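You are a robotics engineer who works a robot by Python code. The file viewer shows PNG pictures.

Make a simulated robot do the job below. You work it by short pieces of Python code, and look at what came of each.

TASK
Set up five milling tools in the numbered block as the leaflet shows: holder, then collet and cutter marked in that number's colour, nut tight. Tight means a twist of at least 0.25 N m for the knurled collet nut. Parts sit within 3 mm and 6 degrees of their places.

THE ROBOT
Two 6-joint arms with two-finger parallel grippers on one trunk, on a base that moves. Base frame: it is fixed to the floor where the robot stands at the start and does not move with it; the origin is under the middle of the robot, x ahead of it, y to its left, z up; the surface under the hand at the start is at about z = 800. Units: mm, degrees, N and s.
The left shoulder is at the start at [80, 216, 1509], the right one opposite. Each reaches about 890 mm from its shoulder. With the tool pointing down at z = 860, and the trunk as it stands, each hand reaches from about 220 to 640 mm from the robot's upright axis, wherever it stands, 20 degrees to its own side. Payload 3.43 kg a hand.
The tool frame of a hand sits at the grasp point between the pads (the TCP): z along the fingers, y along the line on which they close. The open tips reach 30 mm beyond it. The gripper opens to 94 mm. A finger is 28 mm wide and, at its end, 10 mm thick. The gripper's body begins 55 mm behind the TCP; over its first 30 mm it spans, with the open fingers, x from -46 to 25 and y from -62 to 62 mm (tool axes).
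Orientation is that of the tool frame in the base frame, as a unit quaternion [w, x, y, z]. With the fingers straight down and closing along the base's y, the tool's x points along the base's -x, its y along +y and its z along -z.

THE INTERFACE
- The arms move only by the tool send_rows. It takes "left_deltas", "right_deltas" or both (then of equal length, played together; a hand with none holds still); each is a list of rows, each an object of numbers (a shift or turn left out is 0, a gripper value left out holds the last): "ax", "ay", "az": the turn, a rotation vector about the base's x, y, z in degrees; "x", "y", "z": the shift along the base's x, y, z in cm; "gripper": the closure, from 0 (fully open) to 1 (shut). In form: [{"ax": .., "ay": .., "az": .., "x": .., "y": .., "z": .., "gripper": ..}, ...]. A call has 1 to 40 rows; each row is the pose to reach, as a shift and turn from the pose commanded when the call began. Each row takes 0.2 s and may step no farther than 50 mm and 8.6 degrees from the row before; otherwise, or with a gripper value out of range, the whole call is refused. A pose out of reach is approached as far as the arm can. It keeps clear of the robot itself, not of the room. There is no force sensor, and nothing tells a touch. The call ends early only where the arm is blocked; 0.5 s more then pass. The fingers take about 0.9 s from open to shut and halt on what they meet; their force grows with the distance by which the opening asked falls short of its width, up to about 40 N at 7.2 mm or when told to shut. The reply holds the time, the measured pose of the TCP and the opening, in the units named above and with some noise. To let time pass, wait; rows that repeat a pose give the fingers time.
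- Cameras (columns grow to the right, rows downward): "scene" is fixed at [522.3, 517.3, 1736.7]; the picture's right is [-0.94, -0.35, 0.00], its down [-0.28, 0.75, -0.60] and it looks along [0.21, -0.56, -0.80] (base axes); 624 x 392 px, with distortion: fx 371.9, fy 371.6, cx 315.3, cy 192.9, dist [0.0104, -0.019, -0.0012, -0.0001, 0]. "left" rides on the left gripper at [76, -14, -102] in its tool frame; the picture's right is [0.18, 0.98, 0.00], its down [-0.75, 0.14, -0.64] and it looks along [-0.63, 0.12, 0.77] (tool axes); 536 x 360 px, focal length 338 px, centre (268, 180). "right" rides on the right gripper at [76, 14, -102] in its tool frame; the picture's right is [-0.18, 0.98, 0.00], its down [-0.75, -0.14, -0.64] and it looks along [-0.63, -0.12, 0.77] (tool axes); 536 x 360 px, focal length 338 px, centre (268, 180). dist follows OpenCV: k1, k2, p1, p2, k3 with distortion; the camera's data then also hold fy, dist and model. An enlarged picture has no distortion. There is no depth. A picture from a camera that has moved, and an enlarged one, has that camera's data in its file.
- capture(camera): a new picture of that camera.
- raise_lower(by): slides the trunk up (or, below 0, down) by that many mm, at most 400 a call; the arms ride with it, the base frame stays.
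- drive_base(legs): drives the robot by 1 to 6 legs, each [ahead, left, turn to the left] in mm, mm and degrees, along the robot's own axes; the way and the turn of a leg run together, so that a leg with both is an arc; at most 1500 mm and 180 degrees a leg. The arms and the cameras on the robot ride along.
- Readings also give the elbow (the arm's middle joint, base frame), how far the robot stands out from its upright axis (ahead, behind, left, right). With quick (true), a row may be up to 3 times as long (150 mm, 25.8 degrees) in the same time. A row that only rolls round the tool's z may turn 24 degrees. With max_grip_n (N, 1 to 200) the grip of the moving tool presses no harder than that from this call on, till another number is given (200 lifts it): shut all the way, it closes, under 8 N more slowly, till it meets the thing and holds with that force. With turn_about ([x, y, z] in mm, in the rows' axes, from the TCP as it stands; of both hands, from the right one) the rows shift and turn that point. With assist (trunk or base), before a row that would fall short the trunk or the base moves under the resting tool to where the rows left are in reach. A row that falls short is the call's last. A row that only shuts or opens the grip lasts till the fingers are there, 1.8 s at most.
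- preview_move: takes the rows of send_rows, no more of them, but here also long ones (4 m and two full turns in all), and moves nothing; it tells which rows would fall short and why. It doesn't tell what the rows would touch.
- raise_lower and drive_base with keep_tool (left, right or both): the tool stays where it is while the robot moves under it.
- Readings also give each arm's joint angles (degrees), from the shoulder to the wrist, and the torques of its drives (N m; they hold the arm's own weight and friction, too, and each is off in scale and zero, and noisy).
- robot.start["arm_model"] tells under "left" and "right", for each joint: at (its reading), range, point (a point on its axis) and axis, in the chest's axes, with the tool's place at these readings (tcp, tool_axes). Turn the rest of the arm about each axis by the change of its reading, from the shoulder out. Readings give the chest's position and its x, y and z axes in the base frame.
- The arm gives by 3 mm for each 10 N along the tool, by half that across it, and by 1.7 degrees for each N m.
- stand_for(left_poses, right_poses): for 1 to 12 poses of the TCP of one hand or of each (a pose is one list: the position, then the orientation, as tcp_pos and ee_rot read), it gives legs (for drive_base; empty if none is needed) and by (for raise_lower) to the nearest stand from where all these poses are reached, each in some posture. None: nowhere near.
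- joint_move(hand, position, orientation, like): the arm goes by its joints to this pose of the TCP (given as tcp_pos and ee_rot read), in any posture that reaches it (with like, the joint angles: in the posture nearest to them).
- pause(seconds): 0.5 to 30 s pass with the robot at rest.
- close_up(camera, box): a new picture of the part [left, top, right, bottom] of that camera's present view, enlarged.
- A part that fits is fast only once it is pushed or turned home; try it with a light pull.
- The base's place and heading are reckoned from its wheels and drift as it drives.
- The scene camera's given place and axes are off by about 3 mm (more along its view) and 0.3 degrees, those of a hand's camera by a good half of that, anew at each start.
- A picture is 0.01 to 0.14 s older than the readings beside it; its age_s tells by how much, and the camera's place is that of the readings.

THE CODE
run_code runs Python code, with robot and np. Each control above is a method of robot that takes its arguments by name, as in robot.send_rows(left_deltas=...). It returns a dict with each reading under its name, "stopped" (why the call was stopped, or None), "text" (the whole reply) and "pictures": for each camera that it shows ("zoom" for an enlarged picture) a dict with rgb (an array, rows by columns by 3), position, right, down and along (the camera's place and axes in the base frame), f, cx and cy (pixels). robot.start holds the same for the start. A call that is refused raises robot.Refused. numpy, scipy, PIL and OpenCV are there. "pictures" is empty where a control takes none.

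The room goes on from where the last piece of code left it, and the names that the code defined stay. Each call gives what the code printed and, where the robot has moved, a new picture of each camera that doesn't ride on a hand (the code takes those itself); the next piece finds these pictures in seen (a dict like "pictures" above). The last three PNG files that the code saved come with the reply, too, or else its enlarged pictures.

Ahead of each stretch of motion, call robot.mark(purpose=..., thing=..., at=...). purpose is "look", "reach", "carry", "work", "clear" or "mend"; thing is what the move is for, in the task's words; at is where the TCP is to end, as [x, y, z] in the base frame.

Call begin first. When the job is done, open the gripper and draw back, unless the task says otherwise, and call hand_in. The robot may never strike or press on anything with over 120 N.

Request:
begin()

```text
The code runs in /workdir/runs/start0.
clock: 0.0
left_tcp_pos: [645.6, 143.2, 1057.5]
left_ee_rot: [0.0, 0.0, 1.0, -0.001]
left_gripper_width: 93.9
left_joint angles: [-7.2, 37.7, 0.0, 62.3, 0.0, -100.0, 7.2]
left_joint torques: [0.9, 14.89, -0.51, 5.54, -0.01, -0.08, 0.05]
left_elbow: [326.5, 184.2, 1245.3]
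right_tcp_pos: [515.5, -299.1, 1056.5]
right_ee_rot: [0.0, 0.001, 1.0, 0.0]
right_gripper_width: 94.2
right_joint angles: [10.9, 16.3, 0.0, 97.0, 0.0, -113.3, -10.9]
right_joint torques: [0.63, 14.64, 0.09, 5.36, -0.06, -0.18, 0.1]
right_elbow: [215.8, -244.3, 1171.0]
trunk travel left (down, up): [-840.0, 0.0]
robot x, y, heading: [-3.1, 2.1, 0.1]
stands out: [692.0, 332.0, 304.0, 362.0]
chest position: [0.1, -0.5, 1508.3]
chest axes: [[1.0, 0.0, -0.0003], [0.0, 1.0, 0.0], [0.0003, 0.0, 1.0]]
at 0 s; pictures: scene
```

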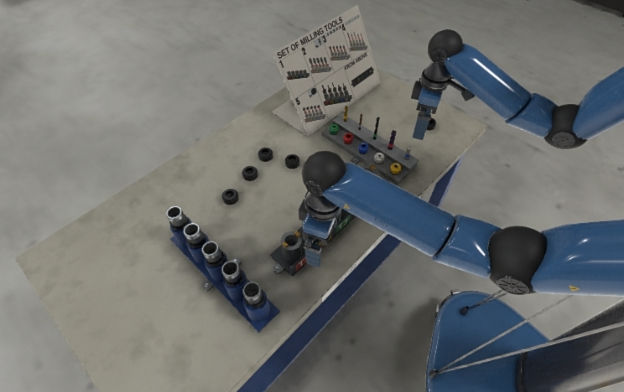

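```python
from PIL import Image
import cv2, json
def save(p,name):
    Image.fromarray(p['rgb']).save(name)
print(robot.start.keys())
print(robot.start['arm_model'])
r=robot.close_up(camera='scene',box=[265,0,395,140]); print(r['text']); z1=r['pictures']['zoom']; save(z1,'a.png'); print(z1['rgb'].shape)
L0=robot.capture(camera='left')['pictures']['left']; save(L0,'b.png')
R0=robot.capture(camera='right')['pictures']['right']; save(R0,'c.png')
print({k:v for k,v in L0.items() if k!='rgb'})
print({k:v for k,v in robot.start['pictures']['scene'].items() if k!='rgb'})
```

```text
dict_keys(['stopped', 'text', 'clock', 'left_tcp_pos', 'left_ee_rot', 'left_gripper_width', 'left_joint angles', 'left_joint torques', 'left_elbow', 'right_tcp_pos', 'right_ee_rot', 'right_gripper_width', 'right_joint angles', 'right_joint torques', 'right_elbow', 'trunk travel left (down, up)', 'robot x, y, heading', 'stands out', 'chest position', 'chest axes', 'pictures', 'arm_model'])
{'left': {'at': [-7.19, 37.67, 0.0, 62.34, -0.01, -100.0, 7.17], 'range': [[-107.0, 107.0], [-66.0, 124.0], [0.0, 0.0], [2.0, 147.0], [-164.0, 164.0], [-115.0, 115.0], [-172.0, 172.0]], 'point': [[79.5, 215.7, 102.1], [79.6, 215.7, 0.2], [145.5, 207.4, -85.8], [328.4, 184.3, -264.0], [434.1, 171.0, -282.8], [645.1, 144.4, -245.2], [645.1, 144.4, -315.2]], 'axis': [[-0.0003, 0.0, 1.0], [-0.1251, -0.9921, 0.0], [0.0, 0.0, 0.0], [-0.1251, -0.9921, 0.0], [-0.977, 0.1232, -0.174], [-0.1251, -0.9921, -0.0001], [-0.0004, 0.0, 1.0]], 'slides': [False, False, False, False, False, False, False], 'tcp': [645.2, 144.4, -450.2], 'tool_axes': [[-1.0, 0.0003, -0.0004], [0.0003, 1.0, 0.0], [0.0004, 0.0, -1.0]]}, 'right': {'at': [10.9, 16.34, 0.0, 96.98, 0.0, -113.32, -10.9], 'range': [[-107.0, 107.0], [-66.0, 124.0], [0.0, 0.0],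 [2.0, 147.0], [-164.0, 164.0], [-115.0, 115.0], [-172.0, 172.0]], 'point': [[79.5, -215.6, 102.1], [79.6, -215.6, 0.2], [109.6, -221.4, -104.1], [214.7, -241.6, -337.1], [320.7, -262.0, -330.8], [515.4, -299.5, -245.3], [515.4, -299.5, -315.3]], 'axis': [[0.0003, 0.0, -1.0], [-0.1891, -0.982, 0.0], [0.0, 0.0, 0.0], [-0.1891, -0.982, 0.0], [0.9016, -0.1736, 0.3962], [-0.1891, -0.982, 0.0001], [0.0003, -0.0001, -1.0]], 'slides': [False, False, False, False, False, False, False], 'tcp': [515.5, -299.5, -450.3], 'tool_axes': [[-1.0, 0.0001, -0.0003], [0.0001, 1.0, -0.0001], [0.0003, -0.0001, -1.0]]}}
2.78 times; it has an f, cx and cy of its own
(388, 624, 3)
{'position': array([ 570.7,  129.4, 1161.9]), 'right': array([-1.845e-01,  9.829e-01,  8.000e-04]), 'down': array([0.754 , 0.1409, 0.6416]), 'along': array([ 0.6305,  0.119 , -0.7671]), 'f': 338.1, 'cx': 268.0, 'cy': 180.0, 'age_s': 0.048}
{'position': array([ 522.3,  517.3, 1736.7]), 'right': array([-0.9376, -0.3477,  0.    ]), 'down': array([-0.2781,  0.7499, -0.6002]), 'along': array([ 0.2087, -0.5628, -0.7998]), 'f': 371.9, 'cx': 315.3, 'cy': 192.9, 'fy': 371.6, 'dist': array([ 0.0104, -0.019 , -0.0012, -0.0001,  0.    ]), 'model': 'radial', 'age_s': 0.024}
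at 0 s; pictures: a.png, b.png, c.png
```

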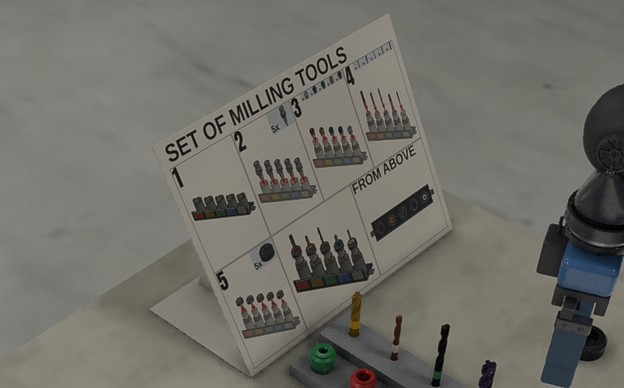

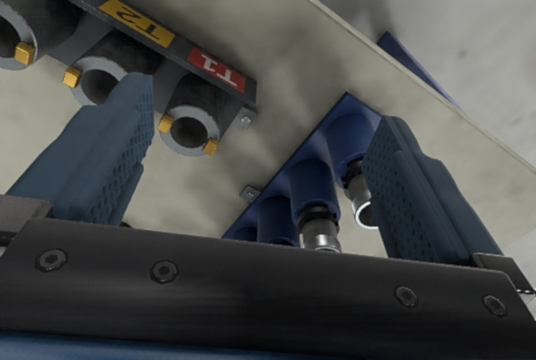

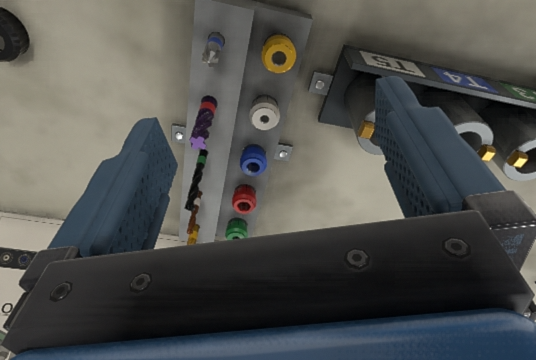

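```python
def zoom(cam,box,name,scale=1.6):
    p=robot.close_up(camera=cam,box=box)['pictures']['zoom']
    im=Image.fromarray(p['rgb'])
    if scale!=1: im=im.resize((int(im.width*scale),int(im.height*scale)),Image.LANCZOS)
    im.save(name); return p
za=zoom('scene',[272,20,336,85],'a.png',2)
zb=zoom('scene',[315,10,379,75],'b.png',2)
zc=zoom('scene',[290,62,380,130],'c.png',2)
```

```text
at 0 s; pictures: a.png, b.png, c.png
```

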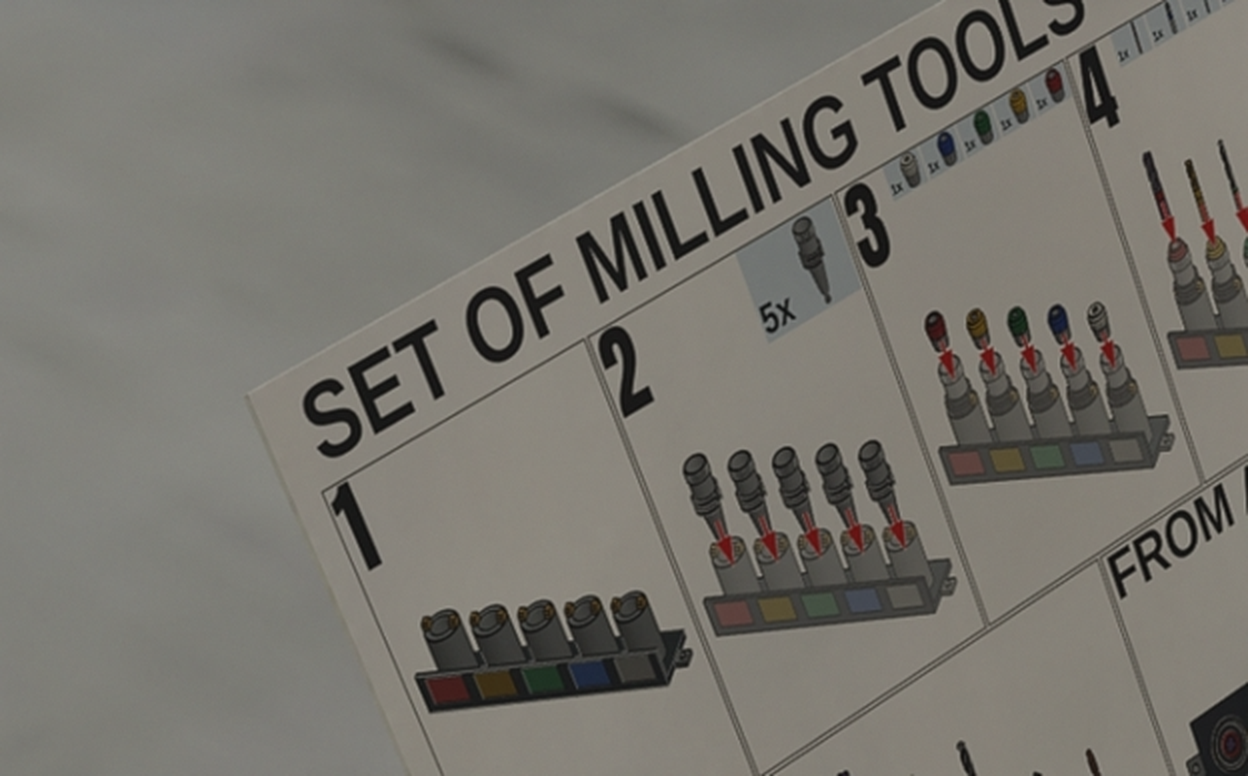

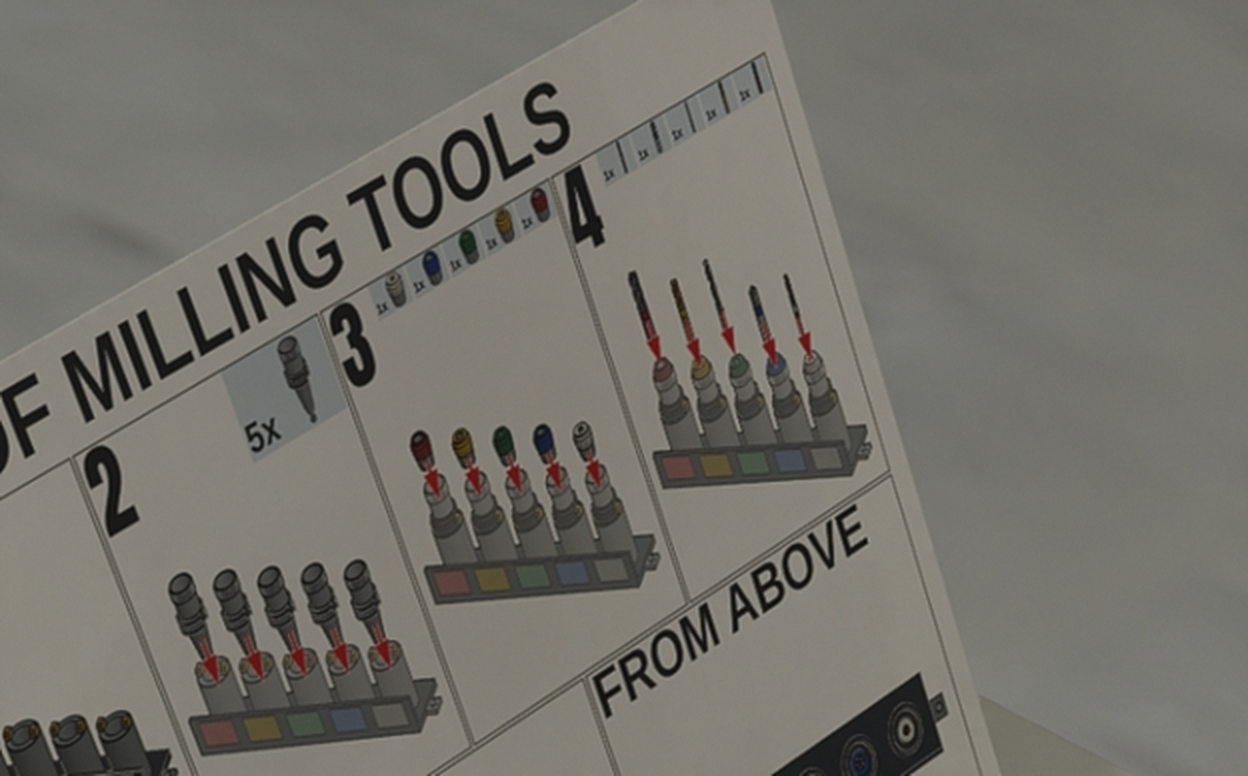

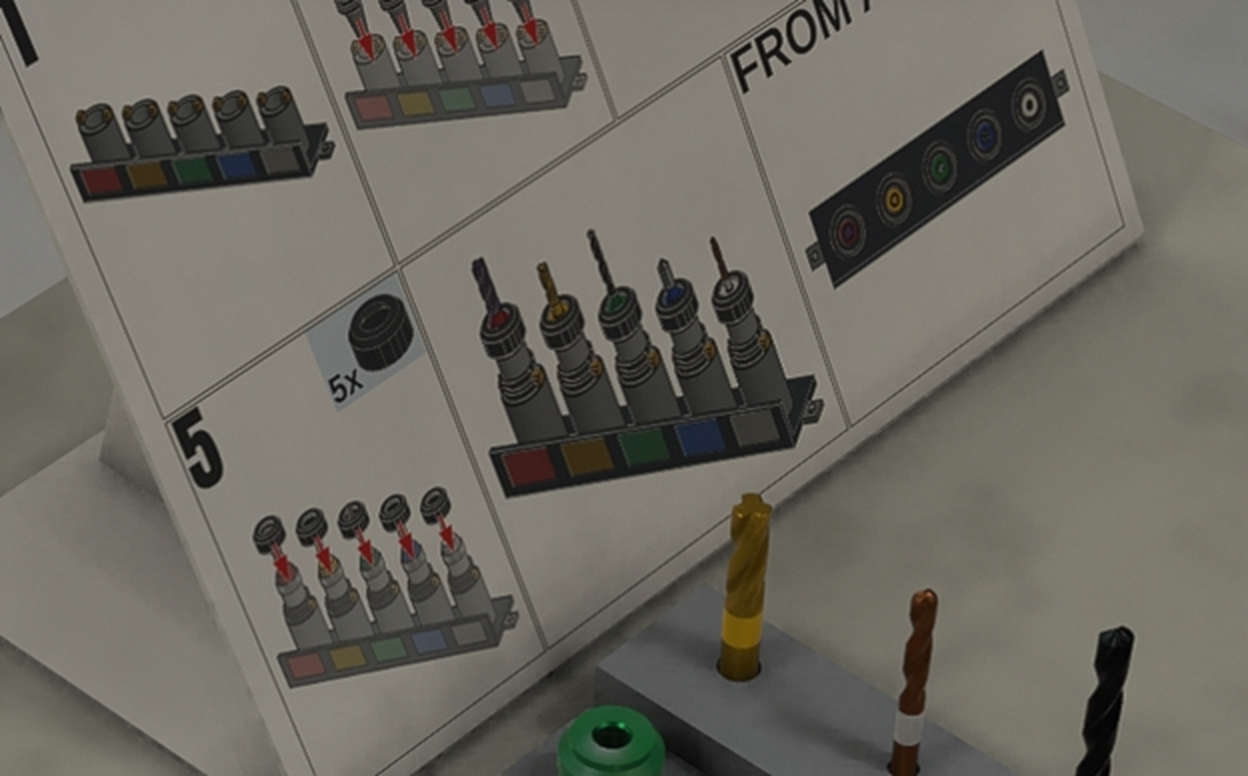

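```python
zh=zoom('scene',[150,195,320,340],'a.png',2)
zn=zoom('scene',[205,130,315,215],'b.png',2)
zr=zoom('scene',[315,95,445,190],'c.png',2)
```

```text
at 0 s; pictures: a.png, b.png, c.png
```

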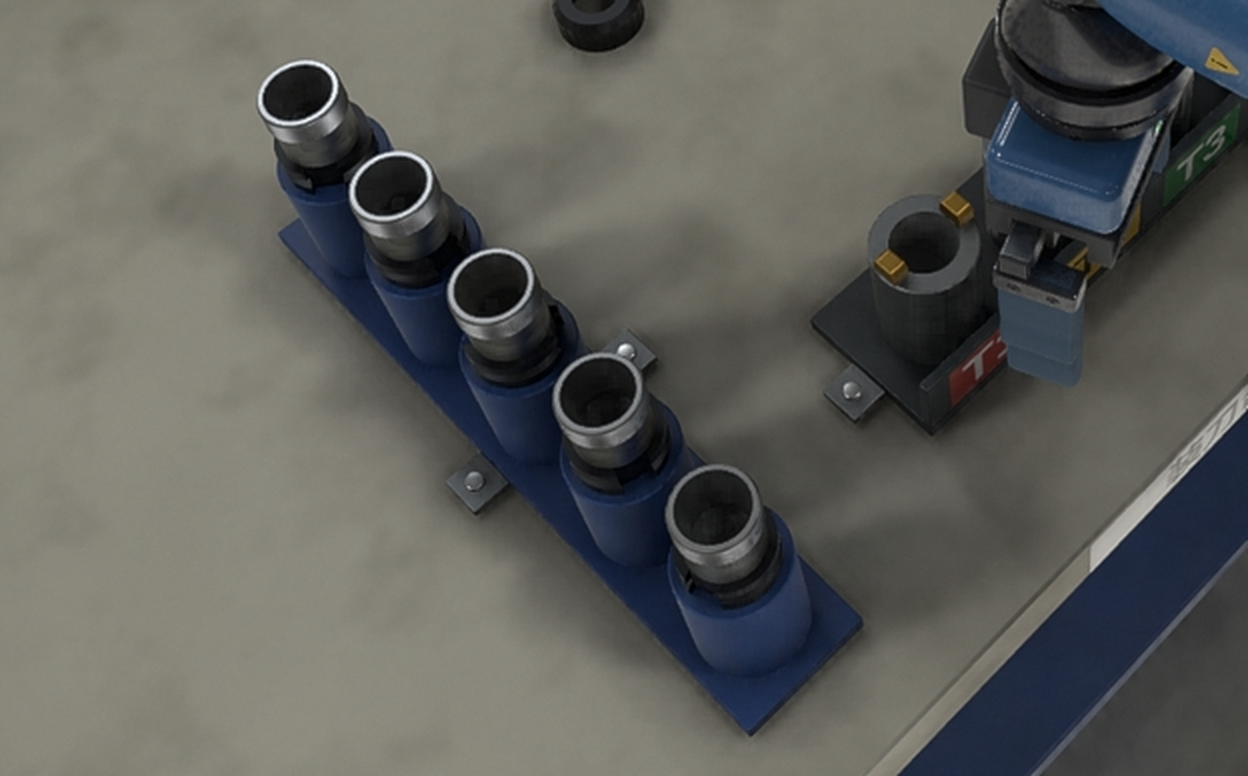

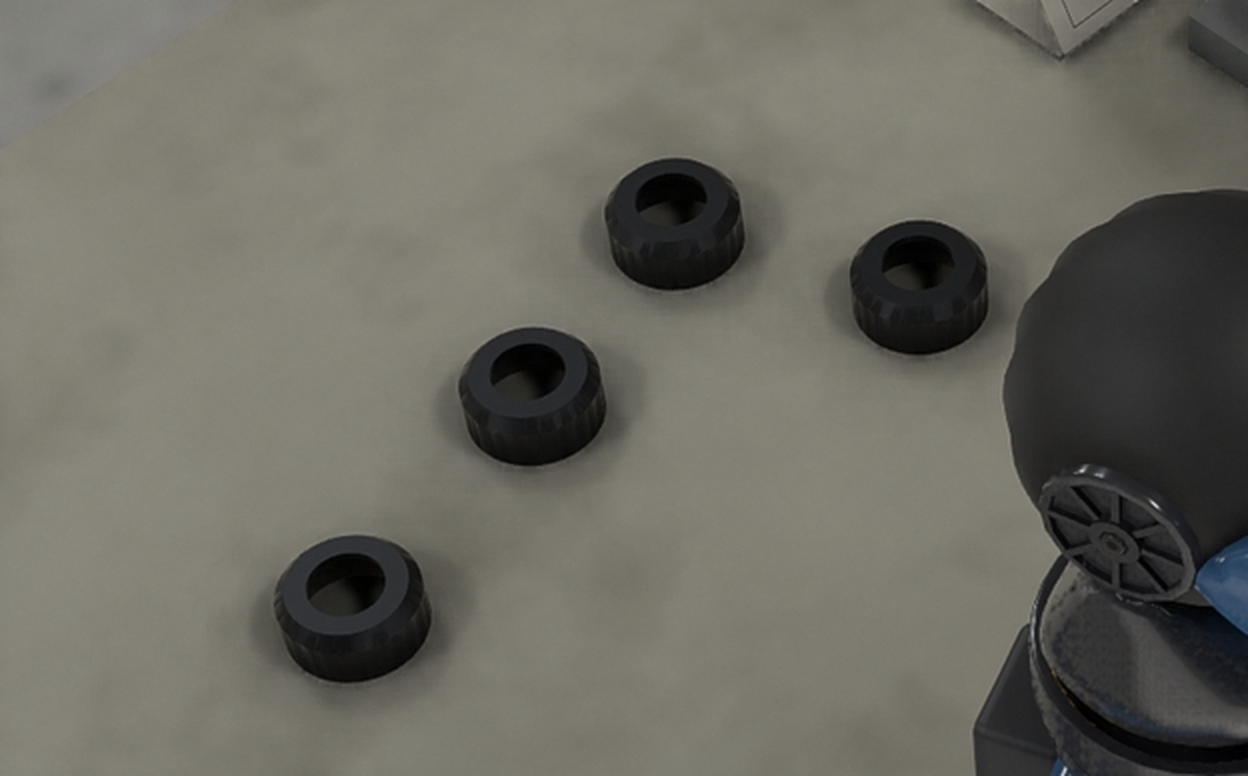

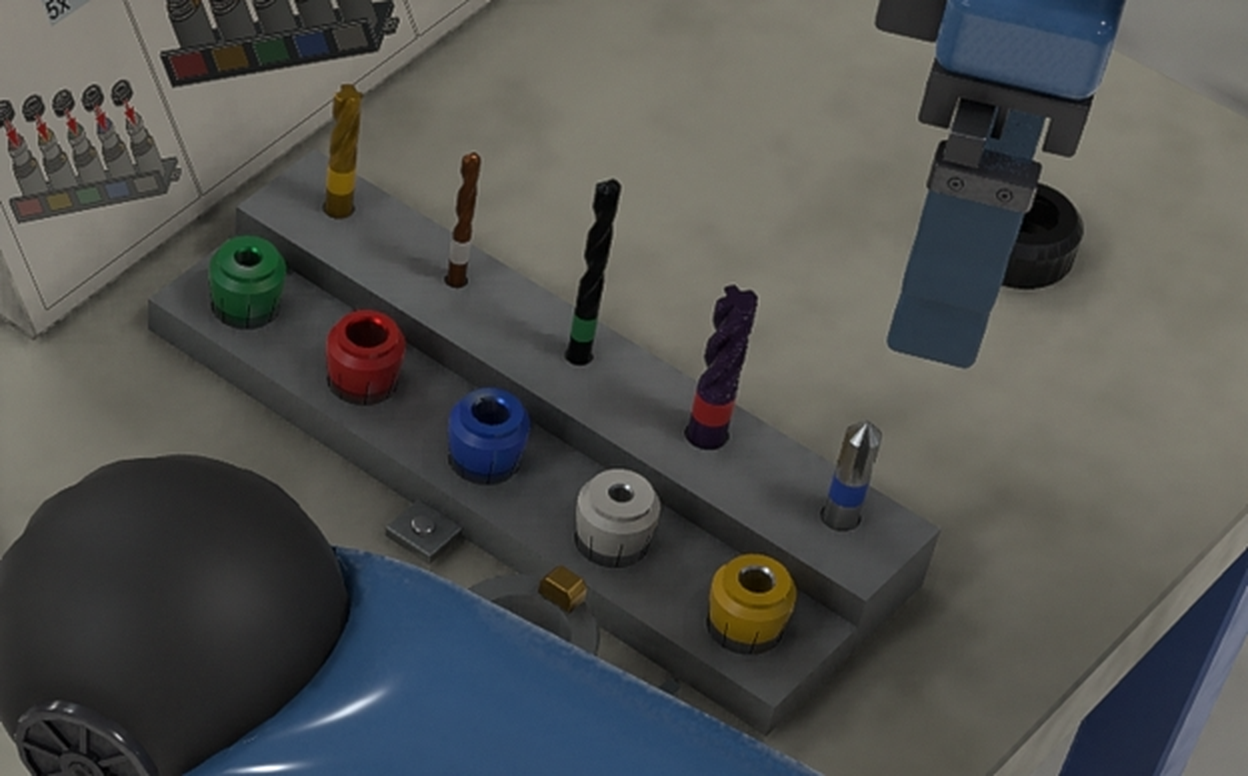

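```python
from scipy.spatial.transform import Rotation as Rot
from scipy.optimize import least_squares
np.set_printoptions(precision=1,suppress=True,linewidth=160)
def ray(p,u,v):
    fx=p['f']; fy=p.get('fy',fx)
    if 'dist' in p and p['dist'] is not None:
        K=np.array([[fx,0,p['cx']],[0,fy,p['cy']],[0,0,1]])
        x,y=cv2.undistortPoints(np.array([[[u,v]]],float),K,np.array(p['dist']))[0,0]
    else: x=(u-p['cx'])/fx; y=(v-p['cy'])/fy
    d=np.array(p['along'])+x*np.array(p['right'])+y*np.array(p['down'])
    return np.array(p['position'],float),d/np.linalg.norm(d)
def atz(p,u,v,z):
    o,d=ray(p,u,v); return o+d*(z-o[2])/d[2]
def proj(p,X):
    X=np.atleast_2d(X)-p['position']
    c=np.c_[X@p['right'],X@p['down'],X@p['along']]
    fx=p['f']; fy=p.get('fy',fx)
    if 'dist' in p and p['dist'] is not None:
        K=np.array([[fx,0,p['cx']],[0,fy,p['cy']],[0,0,1]])
        return cv2.projectPoints(c,np.zeros(3),np.zeros(3),K,np.array(p['dist']))[0][:,0]
    return np.c_[c[:,0]/c[:,2]*fx+p['cx'],c[:,1]/c[:,2]*fy+p['cy']]
def tri(*obs):
    A=np.zeros((3,3));b=np.zeros(3);rs=[]
    for p,u,v in obs:
        o,d=ray(p,u,v);M=np.eye(3)-np.outer(d,d);A+=M;b+=M@o;rs.append((o,M))
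    X=np.linalg.solve(A,b)
    return X,[round(float(np.linalg.norm(M@(X-o))),1) for o,M in rs]
print({k:v for k,v in zh.items() if k!='rgb'})
zl1=zoom('left',[0,0,270,180],'a.png',2); print({k:v for k,v in zl1.items() if k!='rgb'},zl1['rgb'].shape)
zr1=zoom('right',[140,0,400,250],'b.png',2)
zr2=zoom('right',[300,30,536,190],'c.png',2)
```

```text
{'position': array([ 522.3,  517.3, 1736.7]), 'right': array([-0.9, -0.3,  0. ]), 'down': array([-0.3,  0.7, -0.6]), 'along': array([ 0.2, -0.6, -0.8]), 'f': 995.0, 'cx': 526.6, 'cy': -5.7, 'age_s': 0.024}
{'position': array([ 570.7,  129.4, 1161.9]), 'right': array([-0.2,  1. ,  0. ]), 'down': array([0.8, 0.1, 0.6]), 'along': array([ 0.6,  0.1, -0.8]), 'f': 671.2, 'cx': 532.0, 'cy': 357.3, 'age_s': 0.048} (360, 536, 3)
at 0 s; pictures: a.png, b.png, c.png
```

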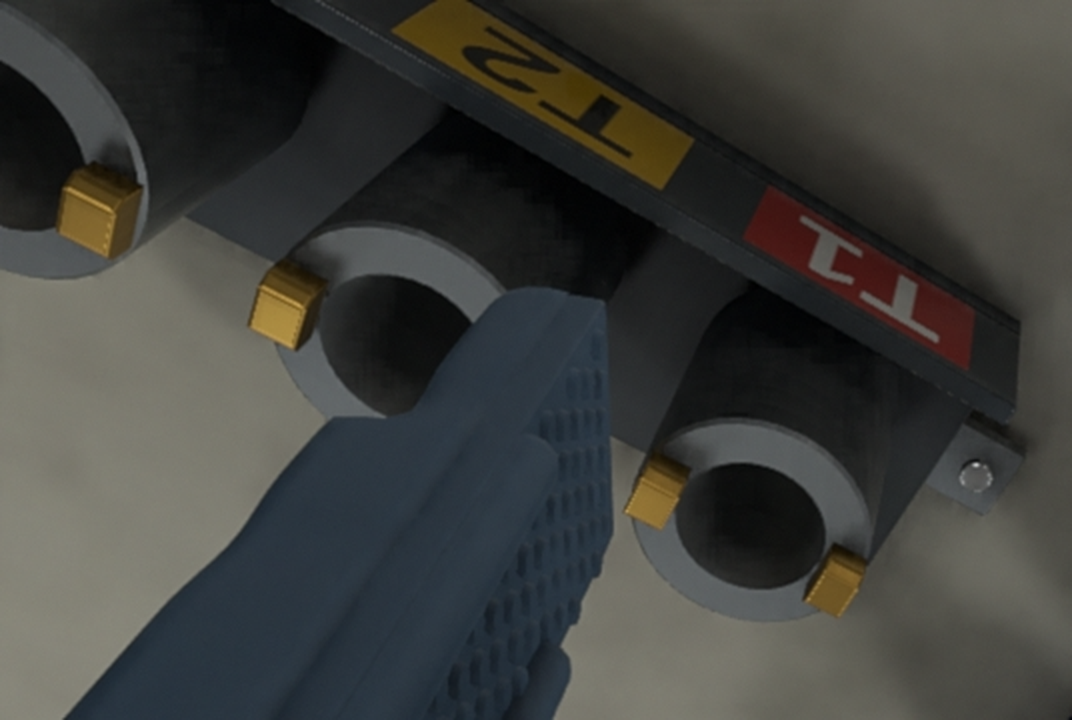

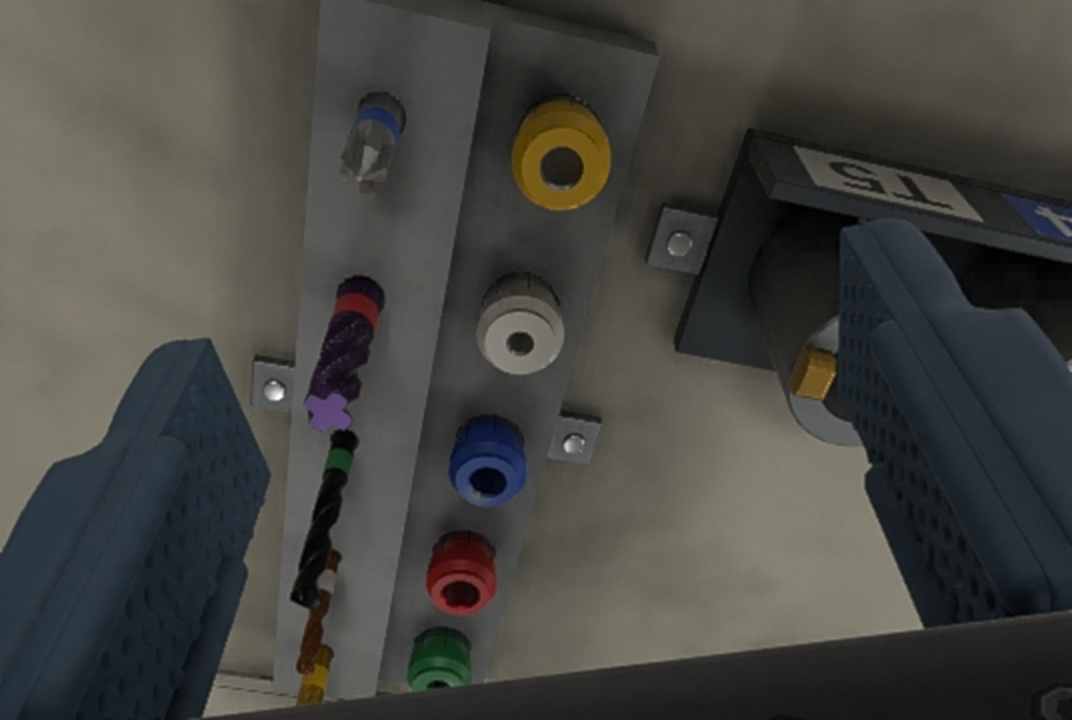

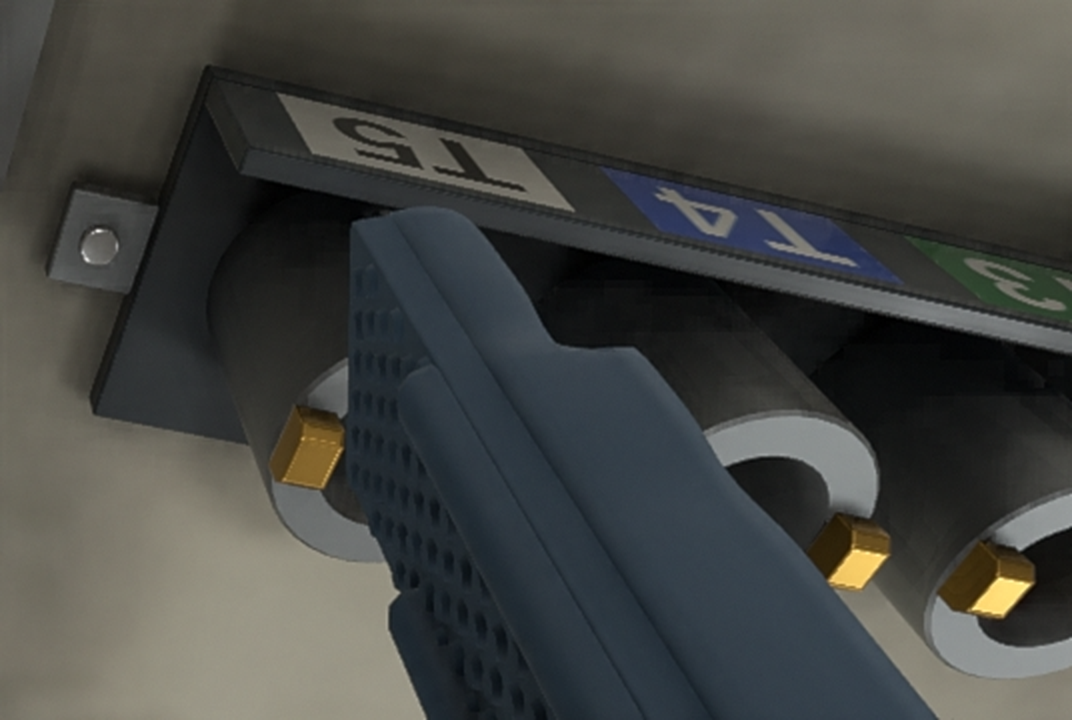

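```python
def T(*obs,s=2): return tri(*[(p,u/s,v/s) for p,u,v in obs])
print('screw block L',T((zh,851,390),(zl1,976,476)))
print('key T1 a',T((zh,889,263),(zl1,832,590)))
print('key T1 b',T((zh,957,205),(zl1,652,500)))
print('yellow collet',T((zr,757,579),(zr1,561,167)))
print('white collet',T((zr,621,493),(zr1,520,343)))
print('blue collet',T((zr,491,407),(zr1,487,481)))
print('red collet',T((zr,368,330),(zr1,460,594)))
print('rack screw',T((zr,423,523),(zr1,574,444)))
print('blue tip',T((zr,865,424),(zr1,361,180)))
print('red tip',T((zr,737,296),(zr1,328,411)))
print('green tip',T((zr,608,184),(zr1,303,598)))
print('white tip',T((zr,471,156),(zr1,307,668)))
print('blue hole',T((zr,841,516),(zr1,381,114)))
print('red hole',T((zr,708,433),(zr1,360,297)))
print('key T5',T((zr,563,584),(zr1,812,380)))
print('rack corner',T((zr,770,706),(zr1,657,55)))
print('H1 top', T((zh,714*1,505),(L0,365*2,214*2)))
```

```text
screw block L (array([770.2, 141.1, 815.9]), [0.1, 0.1])
key T1 a (array([756.9, 109.5, 901.6]), [0.3, 0.3])
key T1 b (array([738.4,  69.1, 903.3]), [0.8, 0.8])
yellow collet (array([ 552.2, -296.1,  849.4]), [0.8, 0.8])
white collet (array([ 612.3, -321.1,  849.9]), [0.5, 0.5])
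blue collet (array([ 672.3, -346.6,  850.7]), [0.7, 0.7])
red collet (array([ 732.1, -371.9,  850.4]), [0.5, 0.5])
rack screw (array([ 687.3, -312. ,  812.3]), [0.0, 0.0])
blue tip (array([ 530. , -349.9,  891.1]), [1.1, 1.1])
red tip (array([ 589.1, -375.2,  914.5]), [0.1, 0.1])
green tip (array([ 649.1, -401.2,  930.4]), [0.6, 0.6])
white tip (array([ 709.1, -425.3,  905.8]), [1.2, 1.2])
blue hole (array([ 528.8, -350.3,  838.6]), [0.8, 0.8])
red hole (array([ 588.7, -375.3,  839.7]), [0.7, 0.7])
key T5 (array([ 616.7, -227.3,  895.3]), [0.9, 0.9])
rack corner (array([ 533.3, -260.7,  820.1]), [0.1, 0.1])
H1 top (array([770.6, 259.2, 943.7]), [2.7, 2.7])
at 0 s; pictures: none, as the robot has not moved
```

```python
S0=robot.start['pictures']['scene']
for nm,(u,v) in dict(H1=(714,505),H2=(597,393),H3=(491,287),H4=(391,186),H5=(298,93)).items(): print(nm,atz(zh,u/2,v/2,940))
for nm,(u,v) in dict(N1=(346,585),N2=(527,371),N3=(671,199),N4=(917,262)).items(): print(nm,atz(zn,u/2,v/2,828))
print('N5',atz(zr,1028/2,208/2,828))
for u,v in [(16,260),(120,392),(487,127),(240,388),(330,291),(440,175),(280,92)]: print((u,v),atz(S0,u,v,805))
for u,v in [(751,733),(862,624),(279,233)]: print('rack',atz(zh,u/2,v/2,810))
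for u,v in [(812,320),(933,432)]: print('block',atz(zh,u/2,v/2,812))
print('leaflet',atz(S0,308,135,805),atz(S0,380,83,805),atz(S0,272,112,805))
a=zoom('scene',[380,230,624,392],'a.png',2)
b=zoom('scene',[230,120,520,392],'b.png',2)
S0b=robot.capture(camera='scene')['pictures']['scene']
Image.fromarray(S0b['rgb']).resize((1248,784),Image.LANCZOS).save('c.png')
```

```text
H1 [769.4 259.7 940. ]
H2 [839.6 231.5 940. ]
H3 [909. 202. 940.]
H4 [979.5 171.8 940. ]
H5 [1049.3  142.1  940. ]
N1 [1002.8  -27.2  828. ]
N2 [ 988.  -132.4  828. ]
N3 [ 975.5 -224.6  828. ]
N4 [ 879.6 -227.3  828. ]
N5 [ 489.4 -567.5  828. ]
(16, 260) [1459.4  367.5  805. ]
(120, 392) [980.8 536.3 805. ]
(487, 127) [ 288.2 -631.8  805. ]
(240, 388) [733.2 435.  805. ]
(330, 291) [617.8 149.3 805. ]
(440, 175) [ 411.1 -347.   805. ]
(280, 92) [1067.7 -554.8  805. ]
rack [745.8 309.7 810. ]
rack [718.6 246.3 810. ]
rack [1094.5  161.4  810. ]
block [806.  110.6 812. ]
block [723.7 146.1 812. ]
leaflet [ 878.9 -370.   805. ] [ 713.7 -746.3  805. ] [1048.8 -436.8  805. ]
at 0 s; pictures: a.png, b.png, c.png
```

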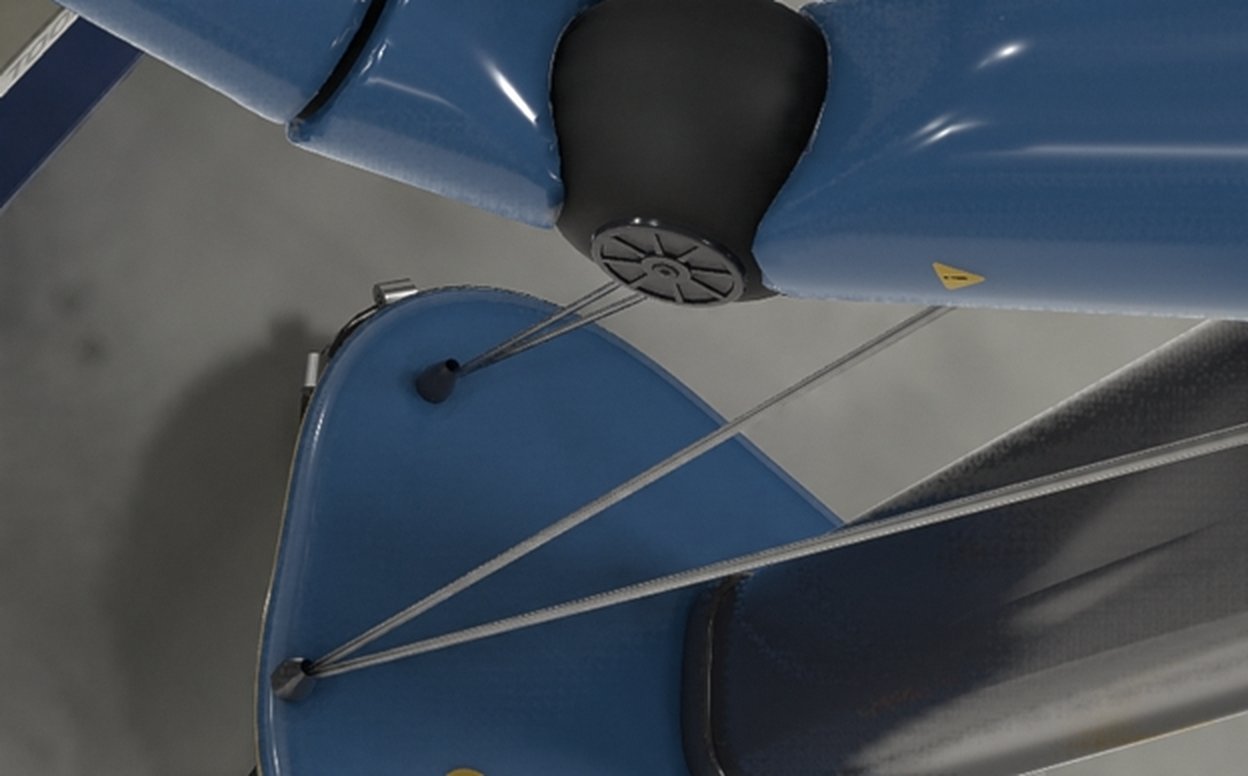

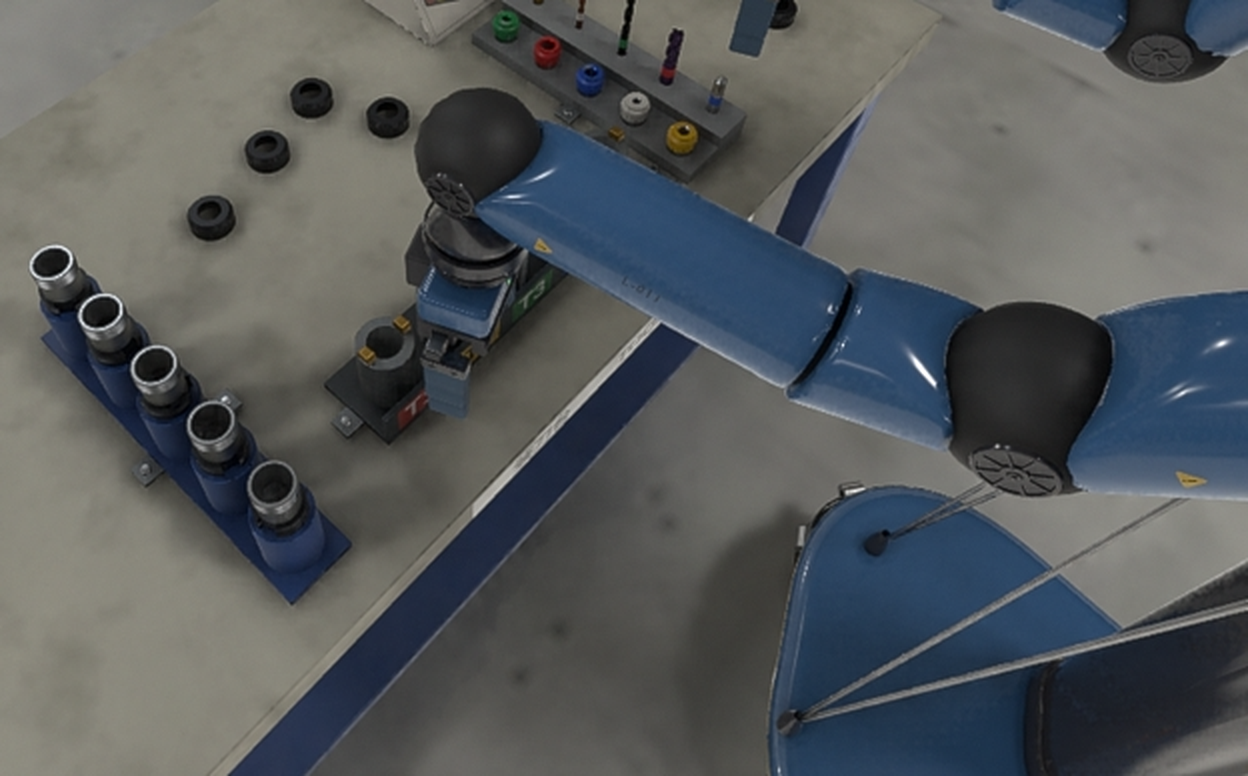

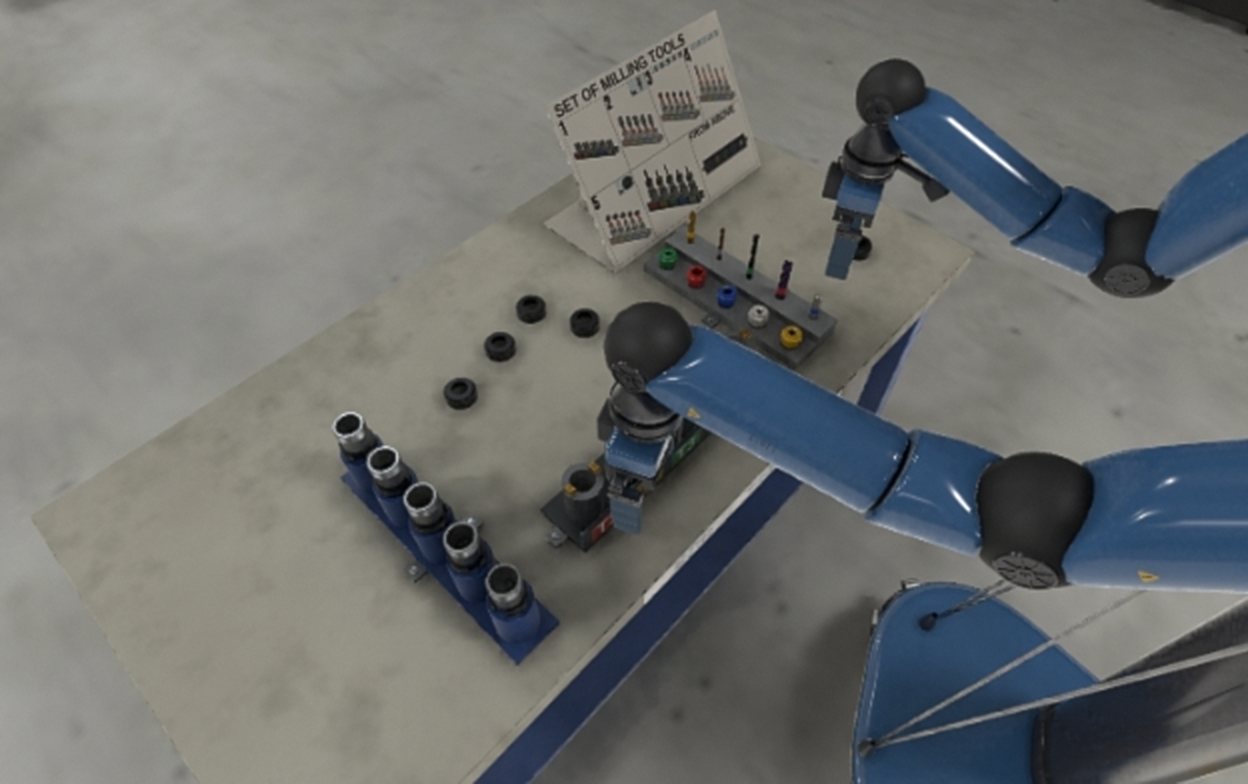

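```python
zh1=zoom('scene',[205,252,295,324],'a.png',2)
zh2=zoom('scene',[160,200,250,272],'b.png',2)
zl2=zoom('left',[270,130,410,260],'c.png',2)
print(zh1['f'],zh2['f'],zl2['f'])
```

```text
2004.9 2004.9 936.2
at 0 s; pictures: a.png, b.png, c.png
```

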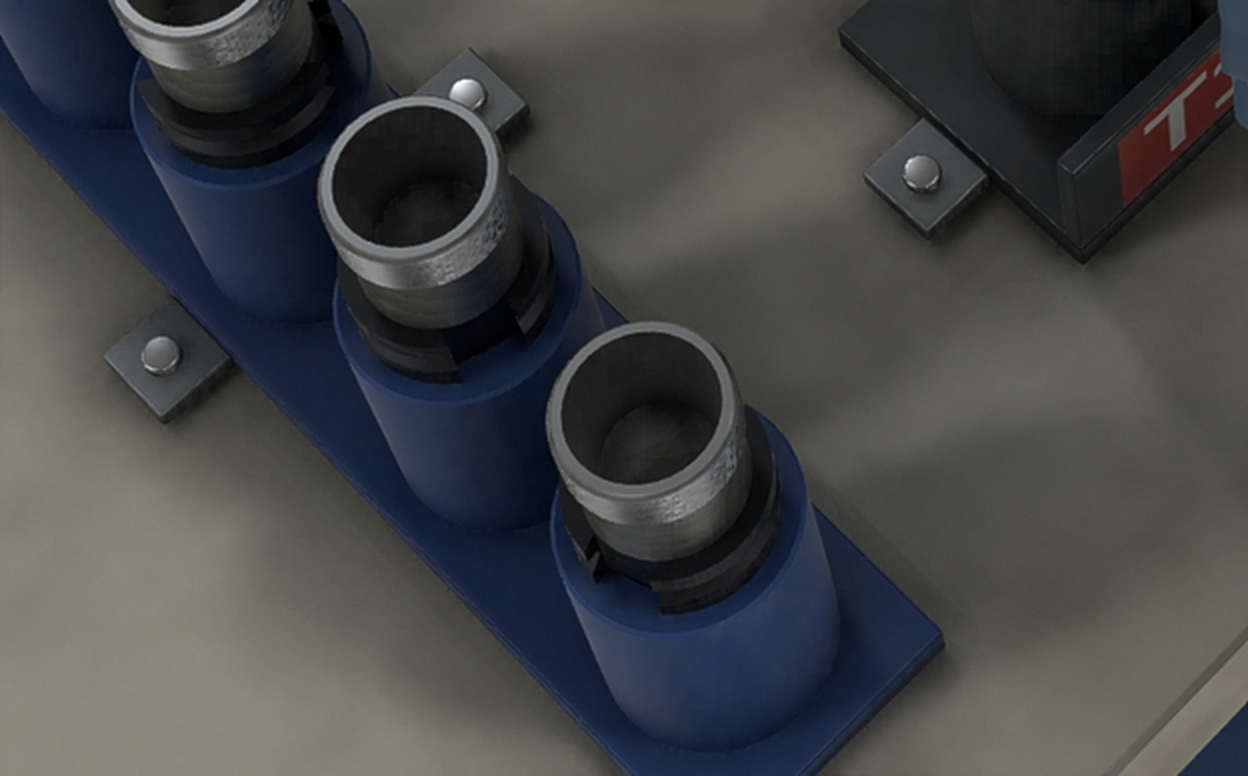

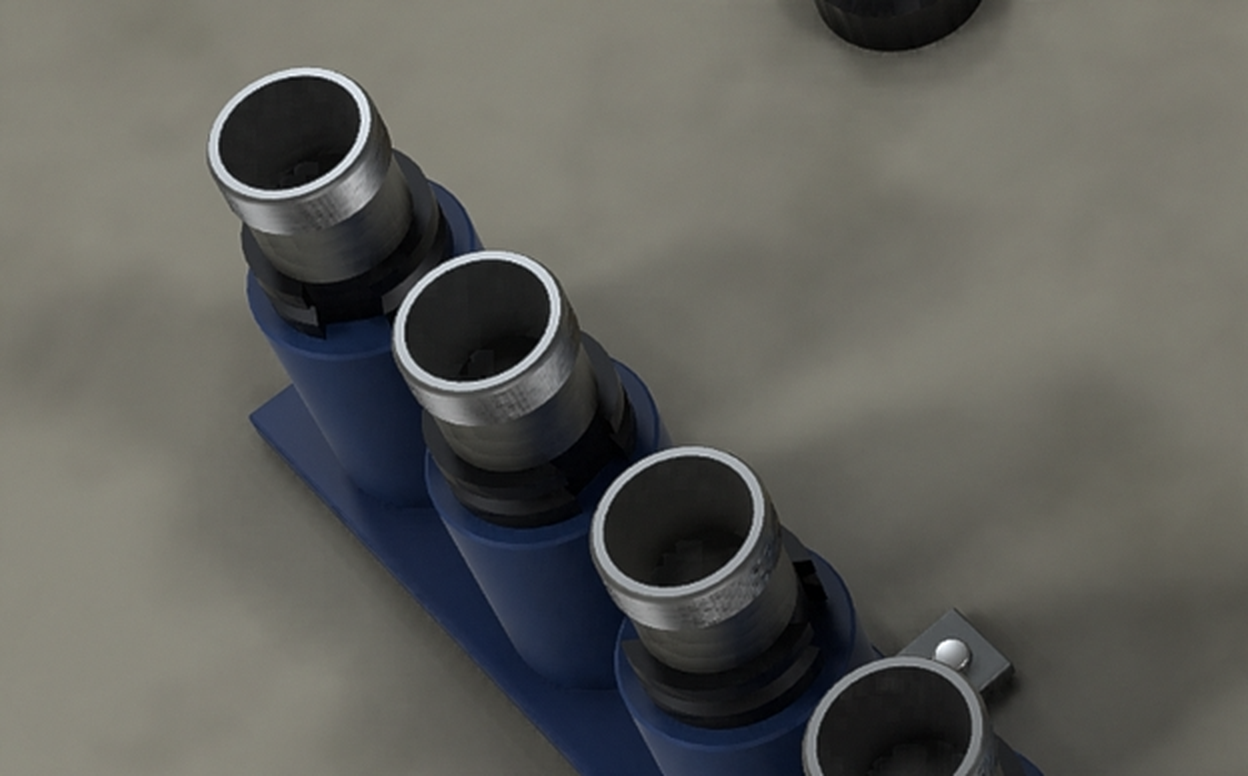

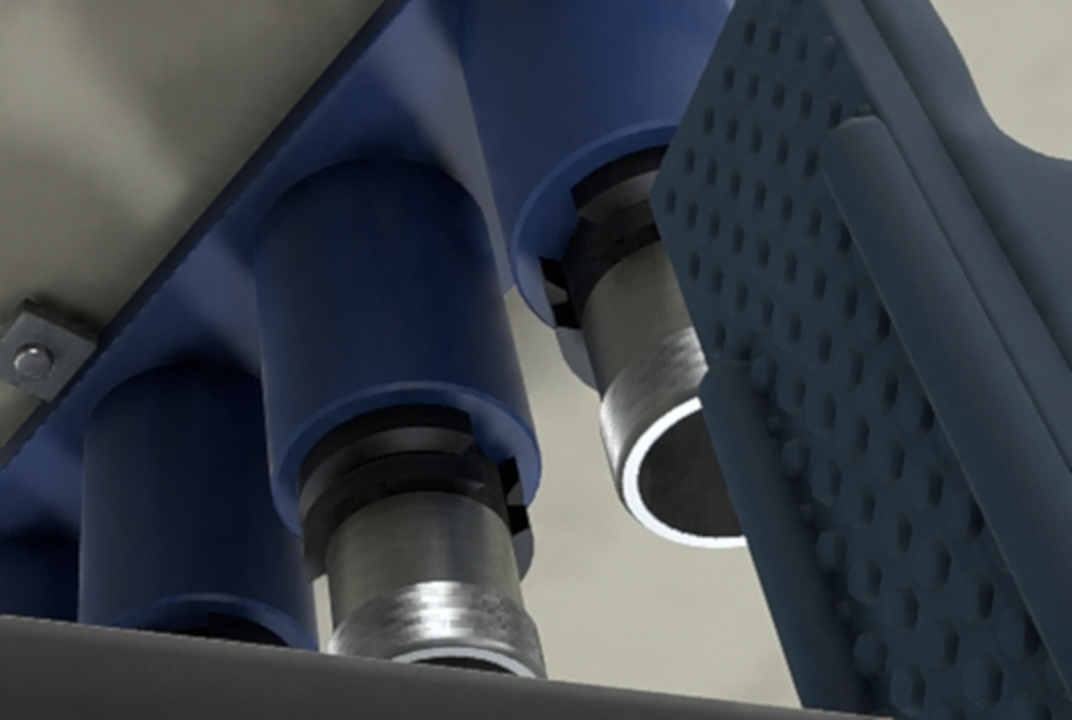

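```python
from scipy.ndimage import map_coordinates, gaussian_filter
from PIL import ImageDraw
def circ(c,r,n=72,a0=0,a1=360):
    t=np.radians(np.linspace(a0,a1,n,endpoint=(a1-a0)<360))
    return np.c_[c[0]+r*np.cos(t),c[1]+r*np.sin(t),np.full(n,c[2])]
def show(p,name,curves=(),pts=(),scale=2,gamma=1.0,crop=None):
    rgb=p['rgb']
    if gamma!=1: rgb=(255*(rgb/255.)**gamma).astype(np.uint8)
    im=Image.fromarray(rgb); ox=oy=0
    if crop is not None: im=im.crop(crop); ox,oy=crop[:2]
    im=im.resize((int(im.width*scale),int(im.height*scale)),Image.LANCZOS)
    d=ImageDraw.Draw(im)
    for c in curves:
        q=(proj(p,c)-[ox,oy])*scale
        for u,v in q: d.ellipse([u-.9,v-.9,u+.9,v+.9],fill=(255,0,255))
    for X in pts:
        u,v=(proj(p,np.array(X,float))[0]-[ox,oy])*scale
        d.line([u-6,v,u+6,v],fill=(0,255,255)); d.line([u,v-6,u,v+6],fill=(0,255,255))
    if name: im.save(name)
    return im
def edges(p,c,r,sign,win=4,n=72,a0=0,a1=360,thr=3,ch=None):
    # sign +1: brighter outside the circle; 0: colour gradient size
    rgb=p['rgb'].astype(float)
    P=proj(p,circ(c,r,n,a0,a1)); Q=proj(p,circ(c,r+0.5,n,a0,a1))
    N=Q-P; N/=np.linalg.norm(N,axis=1)[:,None]
    s=np.arange(-win,win+.01,.25); out=[]
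    G=[gaussian_filter(rgb[...,k],0.7) for k in range(3)]
    H,W=rgb.shape[:2]
    for a,nn in zip(P,N):
        if not(2<a[0]<W-2 and 2<a[1]<H-2): continue
        xy=a+s[:,None]*nn
        v=np.array([map_coordinates(g,[xy[:,1]-.5,xy[:,0]-.5],order=1,mode='nearest') for g in G])
        g=np.gradient(v,.25,axis=1)
        g=np.linalg.norm(g,axis=0)/1.73 if sign==0 else sign*(g.mean(0) if ch is None else np.array(ch)@g)
        k=g.argmax()
        if g[k]<thr or k in(0,len(s)-1): continue
        m=(g>0.7*g[k])&(abs(s-s[k])<=1.5); w=g[m]-0.7*g[k]
        out.append(a+nn*(s[m]@w/w.sum()))
    return np.array(out).reshape(-1,2)
def back(p,uv,z):
    uv=np.atleast_2d(uv); return np.array([atz(p,u,v,z) for u,v in uv])
def fitc(views,c,r,free='xy',wins=(6,3,2),verbose=False):
    # views: list of (pic,sign,kw)
    x=np.array([*c,r],float); idx=['xyzr'.index(k) for k in free]
    for win in wins:
        E=[]
        for p,sg,kw in views:
            e=edges(p,x[:3],x[3],sg,win=win,**kw)
            if len(e): 
                D=np.array([ray(p,u,v)[1] for u,v in e]); E.append((np.array(p['position']),D))
        def res(y):
            w=x.copy(); w[idx]=y; o=[]
            for O,D in E:
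                X=O+D*((w[2]-O[2])/D[:,2])[:,None]
                o.append(np.linalg.norm(X[:,:2]-w[:2],axis=1)-w[3])
            return np.concatenate(o)
        s=least_squares(res,x[idx],loss='cauchy',f_scale=0.15); x[idx]=s.x
    rr=res(s.x)
    return x,(len(rr),round(float(np.median(abs(rr))),2))
np.set_printoptions(precision=2,suppress=True)
x,q=fitc([(zh1,1,{})],[769.4,259.7,940],16.5,'xyr',wins=(10,4,2)); print(x,q)
print(T((zh1,641,408),(zl2,712,463)))
show(zl2,'a.png',[circ(x[:3],x[3]),circ([769,259.5,945],16.4)],gamma=.7)
zs=zoom('scene',[268,222,332,280],'b.png',2)
c=atz(zh,922/2,242/2,893); print(c)
x2,q=fitc([(zs,1,{}),(zl1,1,{})],c,17,'xyzr',wins=(8,4,2)); print(x2,q)
x3,q=fitc([(zs,-1,{}),(zl1,-1,{})],x2[:3],27.5,'xyzr',wins=(8,4,2)); print(x3,q)
show(zs,'b.png',[circ(x2[:3],x2[3]),circ(x3[:3],x3[3])],gamma=.7)
show(zl1,'c.png',[circ(x2[:3],x2[3]),circ(x3[:3],x3[3])],gamma=.7)
```

```text
[769.36 260.79 940.    16.62] (72, 0.03)
(array([768.12, 262.6 , 946.83]), [0.9, 0.9])
[748.68  89.41 893.  ]
[747.83  89.49 894.53  16.63] (83, 0.2)
[748.63  89.14 892.45  27.45] (62, 0.11)
at 0 s; pictures: a.png, b.png, c.png
```

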